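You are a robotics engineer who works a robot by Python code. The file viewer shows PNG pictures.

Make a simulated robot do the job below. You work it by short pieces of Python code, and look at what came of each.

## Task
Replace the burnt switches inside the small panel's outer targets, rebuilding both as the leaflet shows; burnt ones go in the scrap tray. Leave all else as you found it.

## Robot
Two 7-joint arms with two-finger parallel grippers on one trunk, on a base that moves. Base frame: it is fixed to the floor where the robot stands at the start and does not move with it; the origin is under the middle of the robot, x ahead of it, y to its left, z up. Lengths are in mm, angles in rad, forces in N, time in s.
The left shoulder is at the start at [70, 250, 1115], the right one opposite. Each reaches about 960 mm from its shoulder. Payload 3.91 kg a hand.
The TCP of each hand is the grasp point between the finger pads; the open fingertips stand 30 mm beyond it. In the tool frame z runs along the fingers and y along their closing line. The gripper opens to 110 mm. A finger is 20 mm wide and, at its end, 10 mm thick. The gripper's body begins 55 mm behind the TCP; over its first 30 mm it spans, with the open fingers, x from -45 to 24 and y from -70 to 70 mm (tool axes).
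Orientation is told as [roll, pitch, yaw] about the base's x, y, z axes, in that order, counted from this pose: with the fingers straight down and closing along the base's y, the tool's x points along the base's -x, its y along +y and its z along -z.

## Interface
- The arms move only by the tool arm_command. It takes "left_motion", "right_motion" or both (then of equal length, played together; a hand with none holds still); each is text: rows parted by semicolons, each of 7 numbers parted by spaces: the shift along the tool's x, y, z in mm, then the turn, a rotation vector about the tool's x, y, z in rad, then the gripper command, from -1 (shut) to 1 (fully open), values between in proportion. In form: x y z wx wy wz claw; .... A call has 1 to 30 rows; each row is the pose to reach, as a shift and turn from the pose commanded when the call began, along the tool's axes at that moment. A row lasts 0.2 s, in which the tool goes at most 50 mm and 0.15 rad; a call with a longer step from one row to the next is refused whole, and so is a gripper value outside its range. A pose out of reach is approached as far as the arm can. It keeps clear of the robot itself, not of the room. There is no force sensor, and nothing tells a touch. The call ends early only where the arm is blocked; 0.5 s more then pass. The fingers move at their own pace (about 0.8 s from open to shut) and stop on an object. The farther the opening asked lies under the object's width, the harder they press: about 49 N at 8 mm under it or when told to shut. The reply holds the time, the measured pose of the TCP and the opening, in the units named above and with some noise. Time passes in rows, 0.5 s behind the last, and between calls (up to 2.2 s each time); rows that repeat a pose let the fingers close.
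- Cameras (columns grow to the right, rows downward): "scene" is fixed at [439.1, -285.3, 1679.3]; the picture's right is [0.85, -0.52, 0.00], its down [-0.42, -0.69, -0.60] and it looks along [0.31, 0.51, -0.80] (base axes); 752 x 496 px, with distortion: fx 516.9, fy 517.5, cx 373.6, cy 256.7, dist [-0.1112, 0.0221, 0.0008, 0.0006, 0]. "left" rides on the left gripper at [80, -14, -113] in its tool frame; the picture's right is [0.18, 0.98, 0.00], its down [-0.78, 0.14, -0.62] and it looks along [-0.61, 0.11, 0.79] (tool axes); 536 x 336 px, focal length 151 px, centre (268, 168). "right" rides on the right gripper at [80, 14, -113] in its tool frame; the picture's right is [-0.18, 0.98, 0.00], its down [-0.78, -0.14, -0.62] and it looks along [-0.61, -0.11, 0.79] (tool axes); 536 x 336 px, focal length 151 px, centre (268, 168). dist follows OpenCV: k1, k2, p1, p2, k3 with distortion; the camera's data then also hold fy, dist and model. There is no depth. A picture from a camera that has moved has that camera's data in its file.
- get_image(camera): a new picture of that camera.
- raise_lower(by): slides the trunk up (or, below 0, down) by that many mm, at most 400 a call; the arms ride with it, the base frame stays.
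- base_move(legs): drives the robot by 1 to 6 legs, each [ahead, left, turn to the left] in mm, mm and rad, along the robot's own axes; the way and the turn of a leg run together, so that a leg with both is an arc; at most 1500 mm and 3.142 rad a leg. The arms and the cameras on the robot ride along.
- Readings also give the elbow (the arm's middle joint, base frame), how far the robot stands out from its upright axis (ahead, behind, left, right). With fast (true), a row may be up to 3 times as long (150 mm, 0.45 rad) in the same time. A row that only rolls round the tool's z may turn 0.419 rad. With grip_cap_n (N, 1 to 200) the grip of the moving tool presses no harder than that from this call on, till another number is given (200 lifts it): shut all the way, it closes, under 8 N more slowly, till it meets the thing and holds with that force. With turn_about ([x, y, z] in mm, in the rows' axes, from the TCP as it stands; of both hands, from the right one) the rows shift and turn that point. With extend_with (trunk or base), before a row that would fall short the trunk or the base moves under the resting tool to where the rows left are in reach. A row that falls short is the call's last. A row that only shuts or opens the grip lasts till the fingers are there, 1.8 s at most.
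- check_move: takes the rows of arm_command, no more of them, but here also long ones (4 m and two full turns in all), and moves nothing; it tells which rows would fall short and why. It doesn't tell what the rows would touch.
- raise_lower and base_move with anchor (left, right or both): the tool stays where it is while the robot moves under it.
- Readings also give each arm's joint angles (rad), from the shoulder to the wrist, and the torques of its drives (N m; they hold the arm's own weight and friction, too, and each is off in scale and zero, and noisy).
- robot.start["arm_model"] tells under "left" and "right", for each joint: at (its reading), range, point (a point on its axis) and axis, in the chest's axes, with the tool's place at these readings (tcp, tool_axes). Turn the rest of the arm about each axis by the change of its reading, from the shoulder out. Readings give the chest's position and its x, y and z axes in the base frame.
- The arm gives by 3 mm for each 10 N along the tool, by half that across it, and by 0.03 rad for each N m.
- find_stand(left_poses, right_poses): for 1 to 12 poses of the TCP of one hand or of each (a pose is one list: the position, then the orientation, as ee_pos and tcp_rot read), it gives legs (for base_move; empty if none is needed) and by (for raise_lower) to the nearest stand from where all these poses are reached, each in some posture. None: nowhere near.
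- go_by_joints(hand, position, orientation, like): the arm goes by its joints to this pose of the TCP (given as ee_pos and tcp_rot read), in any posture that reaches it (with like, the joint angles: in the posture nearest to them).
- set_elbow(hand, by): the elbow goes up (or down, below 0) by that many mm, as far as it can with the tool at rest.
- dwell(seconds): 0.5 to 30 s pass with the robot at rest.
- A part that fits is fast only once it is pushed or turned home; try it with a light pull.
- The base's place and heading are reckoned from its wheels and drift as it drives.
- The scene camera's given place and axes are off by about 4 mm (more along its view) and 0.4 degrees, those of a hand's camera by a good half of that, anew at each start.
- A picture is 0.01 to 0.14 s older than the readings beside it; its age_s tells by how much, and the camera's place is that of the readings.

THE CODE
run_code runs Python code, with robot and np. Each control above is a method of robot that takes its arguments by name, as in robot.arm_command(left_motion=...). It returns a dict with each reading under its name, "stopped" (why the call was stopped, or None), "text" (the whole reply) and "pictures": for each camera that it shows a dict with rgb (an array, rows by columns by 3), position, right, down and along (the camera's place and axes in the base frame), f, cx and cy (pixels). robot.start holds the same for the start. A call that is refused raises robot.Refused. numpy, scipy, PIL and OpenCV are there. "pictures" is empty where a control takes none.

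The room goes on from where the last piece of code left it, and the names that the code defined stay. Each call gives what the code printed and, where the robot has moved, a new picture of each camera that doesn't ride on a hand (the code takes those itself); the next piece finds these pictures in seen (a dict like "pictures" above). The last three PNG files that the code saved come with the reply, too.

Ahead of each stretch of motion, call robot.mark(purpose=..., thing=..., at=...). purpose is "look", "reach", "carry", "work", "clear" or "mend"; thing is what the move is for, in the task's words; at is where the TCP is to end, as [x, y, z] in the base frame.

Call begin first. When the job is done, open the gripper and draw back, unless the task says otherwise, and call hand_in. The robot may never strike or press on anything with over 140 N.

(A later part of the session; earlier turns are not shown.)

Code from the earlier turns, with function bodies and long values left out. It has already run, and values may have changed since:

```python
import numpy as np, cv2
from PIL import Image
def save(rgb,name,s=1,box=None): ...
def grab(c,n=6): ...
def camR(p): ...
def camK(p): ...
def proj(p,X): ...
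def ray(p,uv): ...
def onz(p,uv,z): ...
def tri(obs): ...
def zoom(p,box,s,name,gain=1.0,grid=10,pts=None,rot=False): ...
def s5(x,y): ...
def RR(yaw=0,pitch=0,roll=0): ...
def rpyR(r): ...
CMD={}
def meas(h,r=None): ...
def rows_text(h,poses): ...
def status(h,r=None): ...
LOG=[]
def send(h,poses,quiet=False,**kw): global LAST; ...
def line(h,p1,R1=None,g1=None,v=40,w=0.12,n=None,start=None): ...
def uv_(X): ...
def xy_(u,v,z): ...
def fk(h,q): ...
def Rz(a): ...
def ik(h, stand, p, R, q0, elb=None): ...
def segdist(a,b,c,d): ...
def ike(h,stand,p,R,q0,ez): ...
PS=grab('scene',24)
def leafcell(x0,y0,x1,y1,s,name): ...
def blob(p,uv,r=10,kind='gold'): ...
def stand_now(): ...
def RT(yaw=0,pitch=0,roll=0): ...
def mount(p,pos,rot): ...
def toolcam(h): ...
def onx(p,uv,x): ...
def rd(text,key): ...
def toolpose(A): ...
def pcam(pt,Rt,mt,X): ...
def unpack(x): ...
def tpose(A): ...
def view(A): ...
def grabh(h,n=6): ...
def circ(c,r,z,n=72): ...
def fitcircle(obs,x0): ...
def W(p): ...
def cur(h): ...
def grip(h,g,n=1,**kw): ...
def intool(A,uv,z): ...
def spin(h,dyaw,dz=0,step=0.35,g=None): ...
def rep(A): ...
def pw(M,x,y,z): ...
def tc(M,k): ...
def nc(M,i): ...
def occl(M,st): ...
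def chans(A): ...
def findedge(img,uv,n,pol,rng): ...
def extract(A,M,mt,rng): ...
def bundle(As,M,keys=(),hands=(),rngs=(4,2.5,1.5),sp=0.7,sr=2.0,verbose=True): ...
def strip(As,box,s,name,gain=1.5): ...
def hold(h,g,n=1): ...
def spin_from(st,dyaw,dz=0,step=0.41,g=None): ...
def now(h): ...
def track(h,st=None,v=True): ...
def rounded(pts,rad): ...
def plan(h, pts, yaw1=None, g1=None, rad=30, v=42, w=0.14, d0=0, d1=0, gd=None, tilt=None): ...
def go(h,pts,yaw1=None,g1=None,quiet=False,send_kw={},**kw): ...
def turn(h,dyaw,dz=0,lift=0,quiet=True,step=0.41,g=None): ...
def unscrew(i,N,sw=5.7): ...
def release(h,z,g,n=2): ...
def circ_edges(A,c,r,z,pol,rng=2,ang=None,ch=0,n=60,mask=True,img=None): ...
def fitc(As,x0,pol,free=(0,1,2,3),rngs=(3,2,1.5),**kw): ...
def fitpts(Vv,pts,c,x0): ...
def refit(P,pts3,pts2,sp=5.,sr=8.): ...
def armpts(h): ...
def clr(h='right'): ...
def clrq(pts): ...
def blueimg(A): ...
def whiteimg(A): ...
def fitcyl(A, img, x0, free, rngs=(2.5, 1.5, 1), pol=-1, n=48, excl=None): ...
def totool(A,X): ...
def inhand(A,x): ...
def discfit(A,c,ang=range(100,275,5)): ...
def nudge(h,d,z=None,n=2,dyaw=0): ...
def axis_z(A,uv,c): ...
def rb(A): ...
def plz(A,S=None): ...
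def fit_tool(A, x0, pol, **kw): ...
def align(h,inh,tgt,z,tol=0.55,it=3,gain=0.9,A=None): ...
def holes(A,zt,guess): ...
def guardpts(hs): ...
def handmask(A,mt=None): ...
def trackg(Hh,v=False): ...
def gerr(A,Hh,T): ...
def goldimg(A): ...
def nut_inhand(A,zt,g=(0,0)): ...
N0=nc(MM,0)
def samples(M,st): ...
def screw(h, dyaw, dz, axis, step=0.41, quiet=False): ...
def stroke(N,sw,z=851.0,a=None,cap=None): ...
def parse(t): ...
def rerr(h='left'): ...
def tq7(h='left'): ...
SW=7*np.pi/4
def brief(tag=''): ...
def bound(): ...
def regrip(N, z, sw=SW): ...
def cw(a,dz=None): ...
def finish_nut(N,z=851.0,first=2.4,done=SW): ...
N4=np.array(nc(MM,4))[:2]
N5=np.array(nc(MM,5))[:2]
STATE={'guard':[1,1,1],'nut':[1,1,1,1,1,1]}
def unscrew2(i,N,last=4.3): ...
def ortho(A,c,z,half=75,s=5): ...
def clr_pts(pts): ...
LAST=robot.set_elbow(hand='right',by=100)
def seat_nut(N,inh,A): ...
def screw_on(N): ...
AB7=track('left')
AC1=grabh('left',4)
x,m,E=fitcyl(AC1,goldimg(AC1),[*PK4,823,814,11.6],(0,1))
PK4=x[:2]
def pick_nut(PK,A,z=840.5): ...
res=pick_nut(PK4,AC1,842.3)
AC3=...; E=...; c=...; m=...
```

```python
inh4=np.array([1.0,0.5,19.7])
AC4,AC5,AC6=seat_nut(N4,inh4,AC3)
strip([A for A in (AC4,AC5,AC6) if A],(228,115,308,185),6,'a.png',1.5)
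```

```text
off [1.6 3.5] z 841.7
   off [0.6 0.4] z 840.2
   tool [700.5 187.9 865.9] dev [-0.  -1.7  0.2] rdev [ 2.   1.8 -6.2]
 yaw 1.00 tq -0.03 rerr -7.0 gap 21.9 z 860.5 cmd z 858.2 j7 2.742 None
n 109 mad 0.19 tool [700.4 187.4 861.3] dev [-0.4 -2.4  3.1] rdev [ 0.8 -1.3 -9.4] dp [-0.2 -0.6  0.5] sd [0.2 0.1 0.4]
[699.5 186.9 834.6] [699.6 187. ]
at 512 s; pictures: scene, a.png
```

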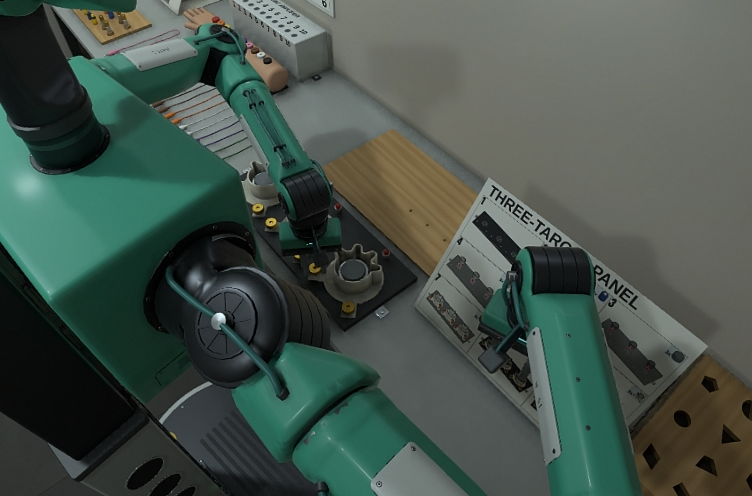

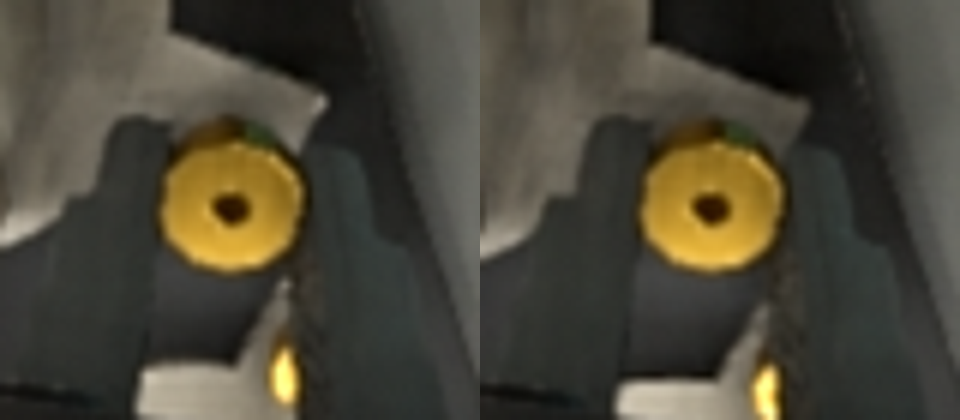

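```python
for t in LOG[-4:]:
    d=parse(t);print(d['time_s'],uv_(np.array(d['left_ee_pos']))[0],d['left_joint torques'],d['chest position'])
print(cur('left'),tpose(AC4)[0],tpose(AC5)[0])
```

```text
506.8 [901.3 335.7 843.1] [28.3, 2.36, 7.6, 2.4, -0.03, 0.06, -0.02] [341.7, 188.6, 1246.7]
510.2 [698.3 184.5 868.5] [22.0, 2.02, 6.79, 5.84, -0.12, 0.21, -0.02] [341.7, 189.1, 1248.6]
511.0 [701.4 188.1 865.9] [21.84, 1.98, 6.97, 5.91, -0.19, 0.29, -0.03] [341.8, 189.3, 1248.5]
511.8 [700.1 188.7 860.5] [21.88, 1.01, 6.99, 5.64, -0.33, 0.45, -0.03] [341.7, 189.3, 1248.5]
[700.8 189.8 858.2] [699.9 187.1 866.9] [700.4 187.4 861.3]
at 512 s; pictures: none, as the robot has not moved
```

```python
nudge('left',(0,-0.4),851.0,n=2);status('left')
AC6=track('left');rep(AC6);print('nut top',inhand(AC6,inh4))
strip([AC5,AC6],(228,115,308,185),6,'a.png',1.5)
```

```text
left t 512.4 pos [668.  282.6 853.7] rot [0.003, -0.001, 1.132] err [ 0.2 -2.   2.7] rerr(mrad) [ 2.2  2.3 -7. ] gap 21.9 stopped None
   q [1.262, 0.295, -1.894, 2.091, 1.1, -1.379, 2.737] tq [21.61, 0.85, 6.69, 4.47, -0.45, 0.21, -0.02] elbow [662.6, 645.1, 1123.0]
n 103 mad 0.24 tool [700.1 188.  854.5] dev [-0.7 -1.4  3.4] rdev [-0.4 -1.6 -8.7] dp [ 0.  -0.4  0.9] sd [0.2 0.2 0.3]
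   tool [700.1 188.4 853.6] dev [-0.7 -1.   2.6] rdev [ 1.7  1.5 -6.8]
nut top [699.2 187.4 834.7]
at 512 s; pictures: scene, a.png
```

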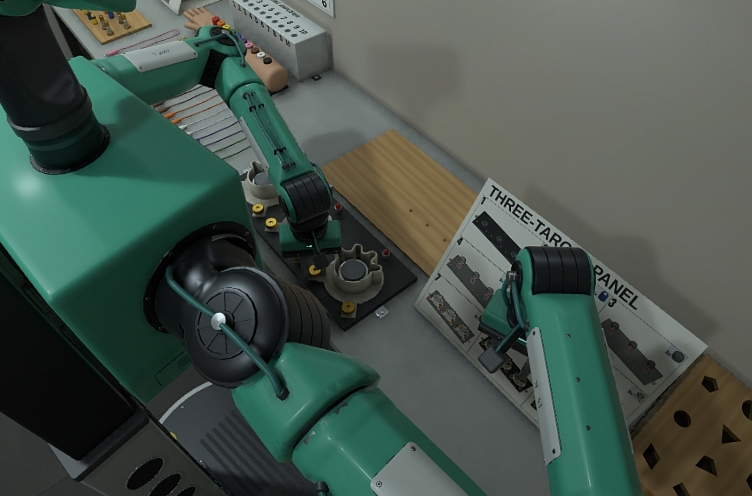

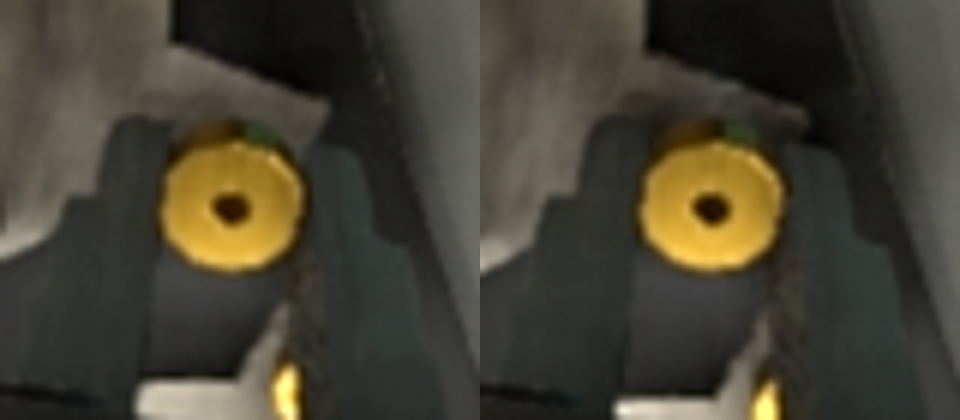

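```python
def regrip(N,z,sw=SW):
    R=CMD['left']['R']
    send('left',[(W([N[0],N[1],z]),R,32)],quiet=True);turn('left',sw,0);grip('left',0,quiet=True)
robot.mark(purpose='work',thing='inner nut of the right target, screw on and tighten',at=W([*N4,850]).tolist())
nudge('left',(-0.3,-0.8),849.8,n=1);brief()
ax=cur('left')[:2]+(inhand(AC6,inh4)-tpose(AC6)[0])[:2];print(ax)
screw('left',-SW,-0.3,ax,quiet=True);brief();tot=SW
AC7=track('left');print('nut top',inhand(AC7,inh4))
NC=np.array([699.5,187.8])
if not bound() and inhand(AC7,inh4)[2]<834.3:
    ok=True
    for k in range(2):
        regrip(NC,851.0);cw(SW);tot+=SW
        if bound(): ok=False;break
    if ok:
        regrip(NC,851.0);cw(2.8);tot+=2.8
        for k in range(8):
            if LAST['left_finger_gap']>22.8 or tq7()<-0.53 or LAST['stopped']: break
            a=0.18 if tq7()<-0.2 else 0.4
            cw(a,0);tot+=a
    print('total',tot)
AC8=track('left');rep(AC8)
zoom(AC8,(208,100,328,190),6,'a.png',1.4,grid=0)
```

```text
yaw 1.00 tq 0.07 rerr -7.0 gap 21.9 z 853.7 cmd z 849.8 j7 2.737 None
[699.6 188. ]
 yaw -4.50 tq -0.02 rerr -1.4 gap 21.9 z 851.8 cmd z 849.5 j7 -2.534 None
n 138 mad 0.12 tool [699.9 188.2 852.8] dev [ 0.1 -0.8  3.3] rdev [ 1.4  0.1 -0.7] dp [ 0.8 -0.8  0.4] sd [0.2 0.2 0.2]
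nut top [699.6 187.2 833.1]
 yaw -4.50 tq -0.03 rerr -5.4 gap 22.0 z 849.9 cmd z 850.0 j7 -2.524 None
 yaw -4.50 tq 0.02 rerr -3.4 gap 22.2 z 850.8 cmd z 850.0 j7 -2.525 None
 yaw -1.80 tq -0.36 rerr 9.0 gap 22.2 z 850.1 cmd z 850.5 j7 0.016 None
 yaw -1.98 tq -0.54 rerr 16.0 gap 22.3 z 850.1 cmd z 850.5 j7 -0.148 None
total 19.473361431346415
n 149 mad 0.10 tool [699.7 186.9 850.9] dev [ 0.2 -0.9  0.4] rdev [ 1.7  3.2 18.5] dp [-0.4 -0.1 -0. ] sd [0.1 0.1 0.2]
   tool [700.1 187.  850.9] dev [ 0.6 -0.8  0.4] rdev [ 2.2  4.8 18.2]
at 539 s; pictures: scene, a.png
```

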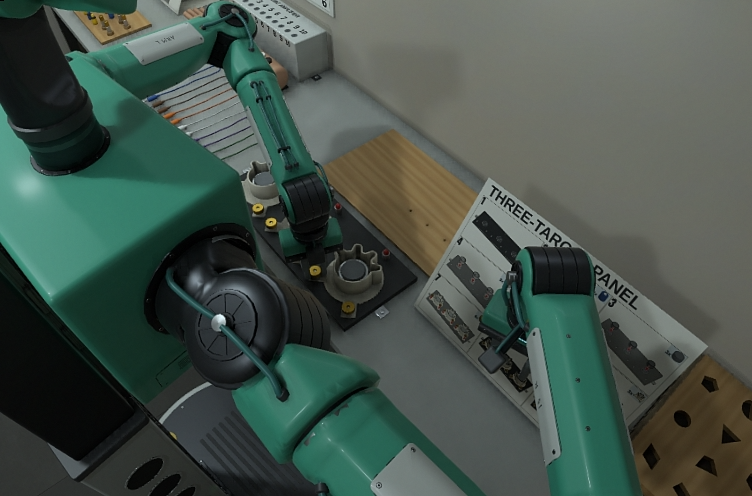

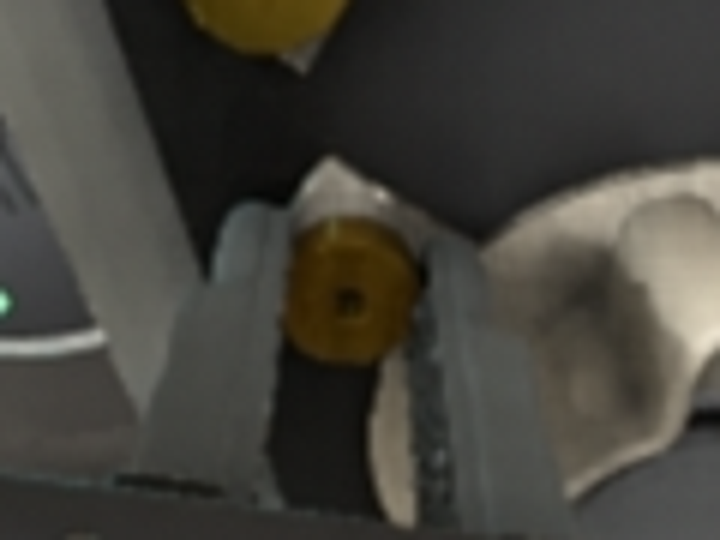

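```python
cw(0.08,0)
robot.mark(purpose='clear',thing='inner nut of the right target',at=W([*N4,920]).tolist())
grip('left',33,quiet=True)
STATE={'guard':[1,1,1],'nut':[1,1,1,1,1,1]}
robot.mark(purpose='reach',thing='outer nut of the left target, to snug it',at=W([*N0,851]).tolist())
c=cur('left')
go('left',[(c[0],c[1],918),(N0[0],N0[1]+1,918),(N0[0],N0[1]+1,870)],yaw1=-1.76,d0=45,d1=25,rad=25)
AD1=track('left');rep(AD1)
zoom(AD1,(0,0,536,336),2,'a.png',1.2,grid=0,pts=proj(view(AD1),[[*N0,832.15]]))
```

```text
yaw -2.06 tq -0.63 rerr 19.0 gap 22.2 z 851.3 cmd z 850.5 j7 -0.222 None
left t 543.3 pos [622.6 609.  867. ] rot [0.002, -0.003, -1.622] err [-1.  -1.8 -3. ] rerr(mrad) [-3.1 -1.8 -1. ] gap 33.0 stopped None
   q [1.56, 1.183, -2.168, 2.224, 1.169, -1.1, -0.77] tq [14.62, 2.29, 6.18, 4.31, -0.23, 0.18, 0.04] elbow [393.2, 841.2, 1230.9]
n 127 mad 0.09 tool [701.  518.  868.8] dev [-1.3 -0.5 -1.2] rdev [-3.4 -3.  -0.1] dp [0.3 1.2 0.4] sd [0.2 0.2 0.3]
   tool [700.7 516.8 868.4] dev [-1.5 -1.7 -1.6] rdev [-3.7 -1.7  0. ]
at 543 s; pictures: scene, a.png
```

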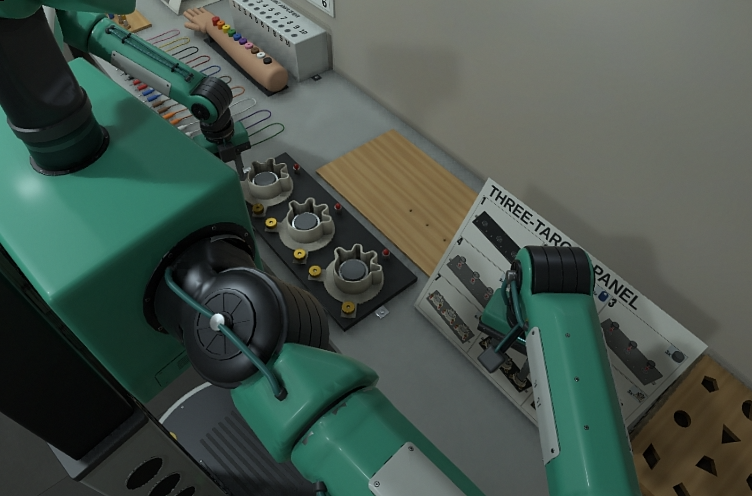

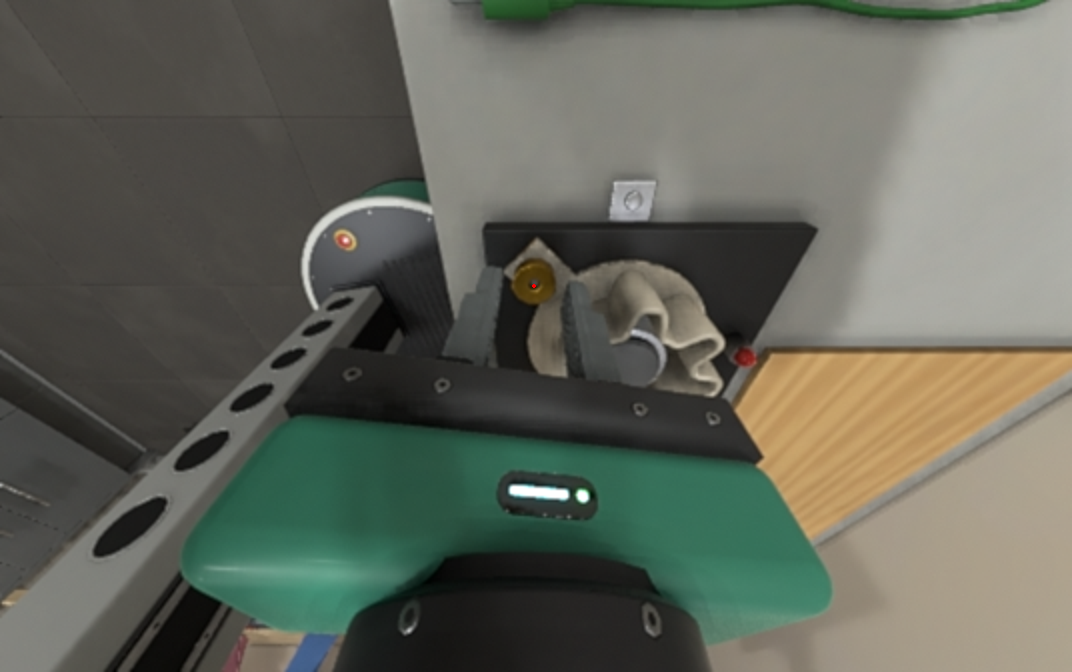

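```python
nudge('left',(0.8,-0.4),851.5,n=2)
AD2=track('left');rep(AD2)
robot.mark(purpose='work',thing='outer nut of the left target, snug',at=W([*N0,851]).tolist())
grip('left',0,quiet=True);brief()
for k in range(4):
    cw(0.1,0)
    if LAST['left_finger_gap']>22.9 or tq7()<-0.56 or LAST['stopped']: break
```

```text
n 112 mad 0.06 tool [703.  518.7 851.3] dev [-0.1  0.6 -0.2] rdev [-2.7 -1.5  0.2] dp [-0.2  0.4  1.2] sd [0.2 0.2 0.3]
   tool [703.2 518.3 850.1] dev [ 0.1  0.2 -1.4] rdev [-2.8 -0.4 -0.7]
 yaw -1.76 tq -0.09 rerr -1.0 gap 22.1 z 851.5 cmd z 851.5 j7 -0.759 None
 yaw -1.86 tq -0.59 rerr 17.0 gap 22.2 z 851.5 cmd z 851.5 j7 -0.836 None
at 545 s; pictures: scene
```

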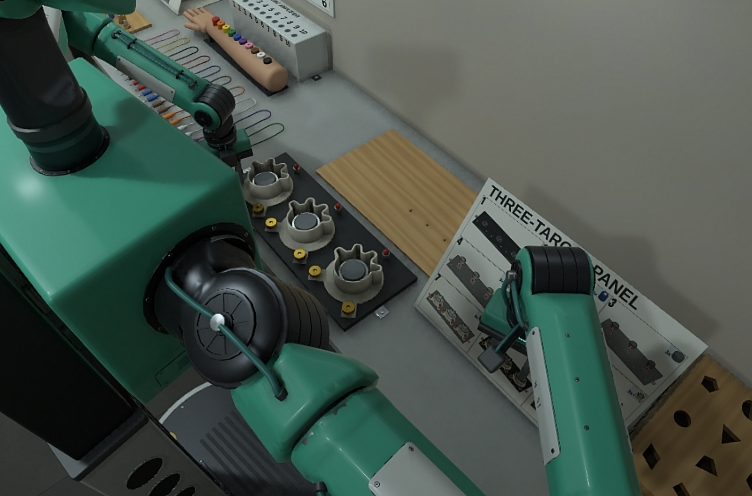

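```python
robot.mark(purpose='clear',thing='small panel, finished',at=W([700,560,1040]).tolist())
grip('left',33,quiet=True)
c=cur('left')
go('left',[(c[0],c[1],930),(700,560,1040)],g1=70,gd=(60,170),rad=30)
FL=grabh('left',4);FS=grab('scene',8)
strip([PS,FS],(220,130,480,340),3,'a.png',1.3)
zoom(FL,(0,0,536,336),2,'b.png',1.2,grid=0)
d=np.abs(FS['rgb']-PS['rgb']).mean(2)
Image.fromarray(np.hstack([np.clip(PS['rgb'],0,255).astype(np.uint8),np.repeat(np.clip(d*6,0,255).astype(np.uint8)[...,None],3,2)])).save('c.png')
```

```text
left t 547.8 pos [ 615.4  649.7 1041.1] rot [0.0, -0.005, -1.724] err [-0.3 -1.9  1.1] rerr(mrad) [-4.9  0.8 -3. ] gap 70.1 stopped None
   q [1.848, 1.41, -1.93, 2.32, 1.548, -1.475, -1.108] tq [12.36, -3.46, 7.28, 0.35, -0.01, 0.02, -0.03] elbow [302.3, 848.7, 1267.2]
at 548 s; pictures: scene, a.png, b.png, c.png
```

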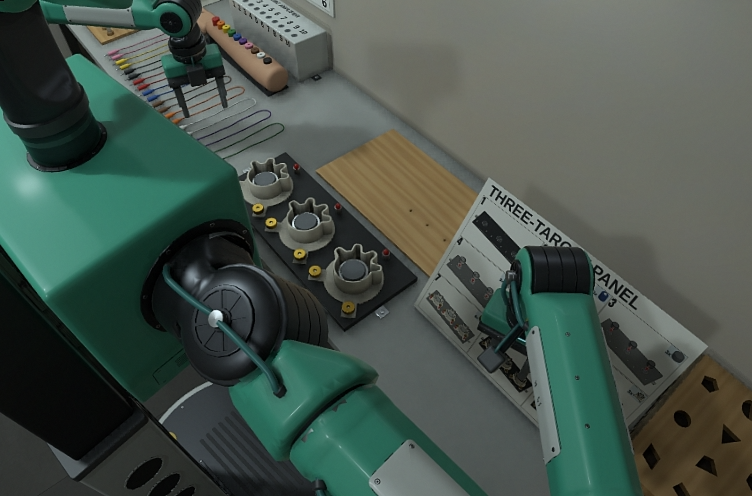

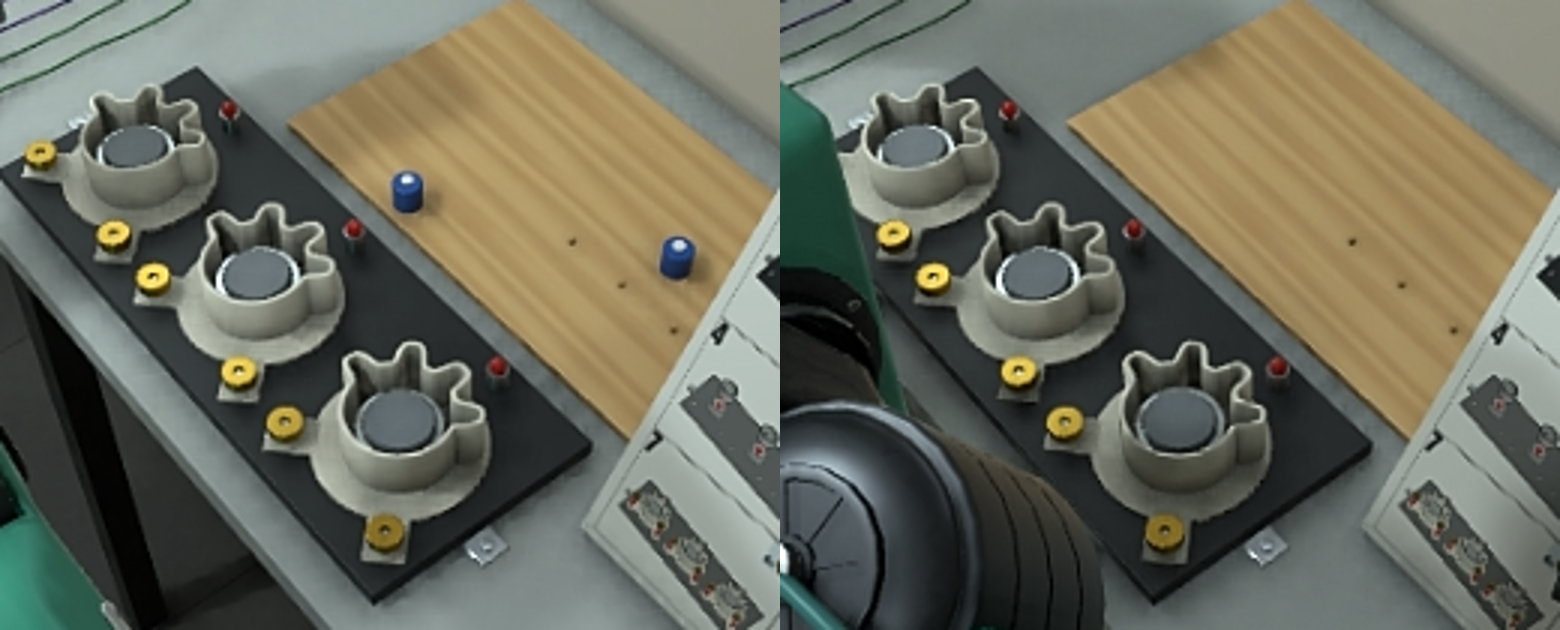

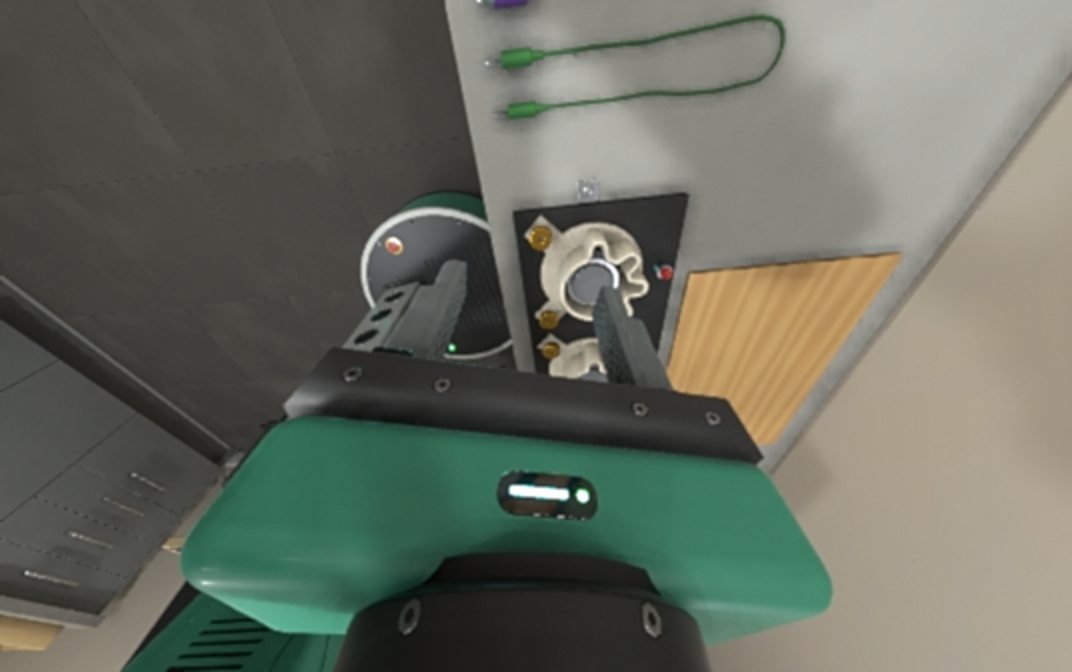

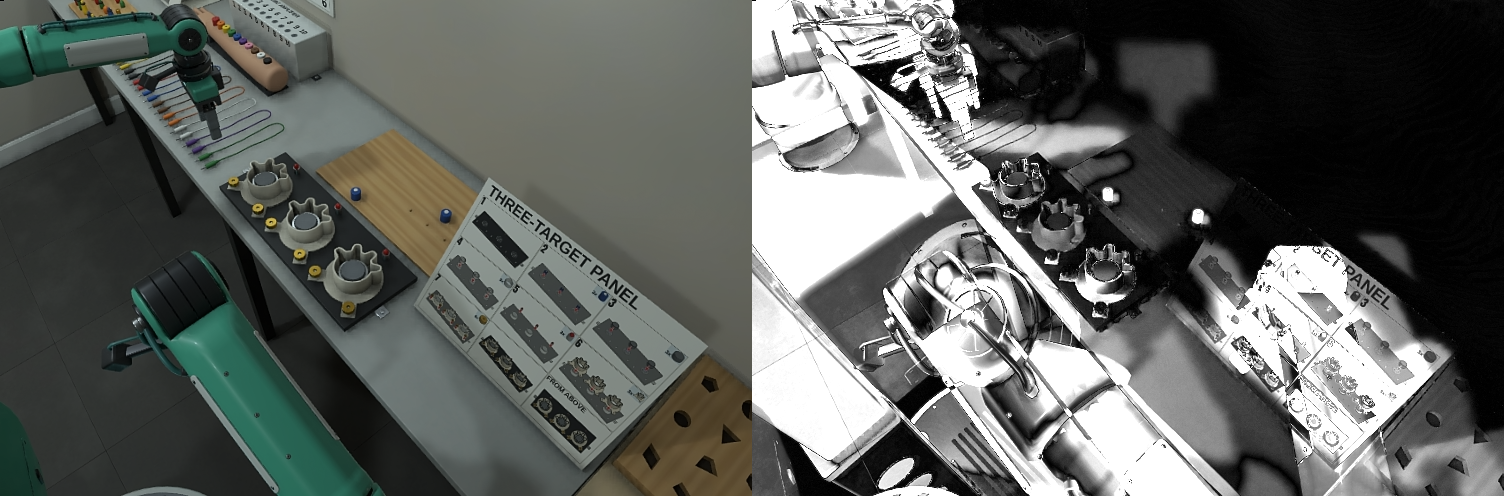

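Request:
hand_in()

```text
Handed in.
```

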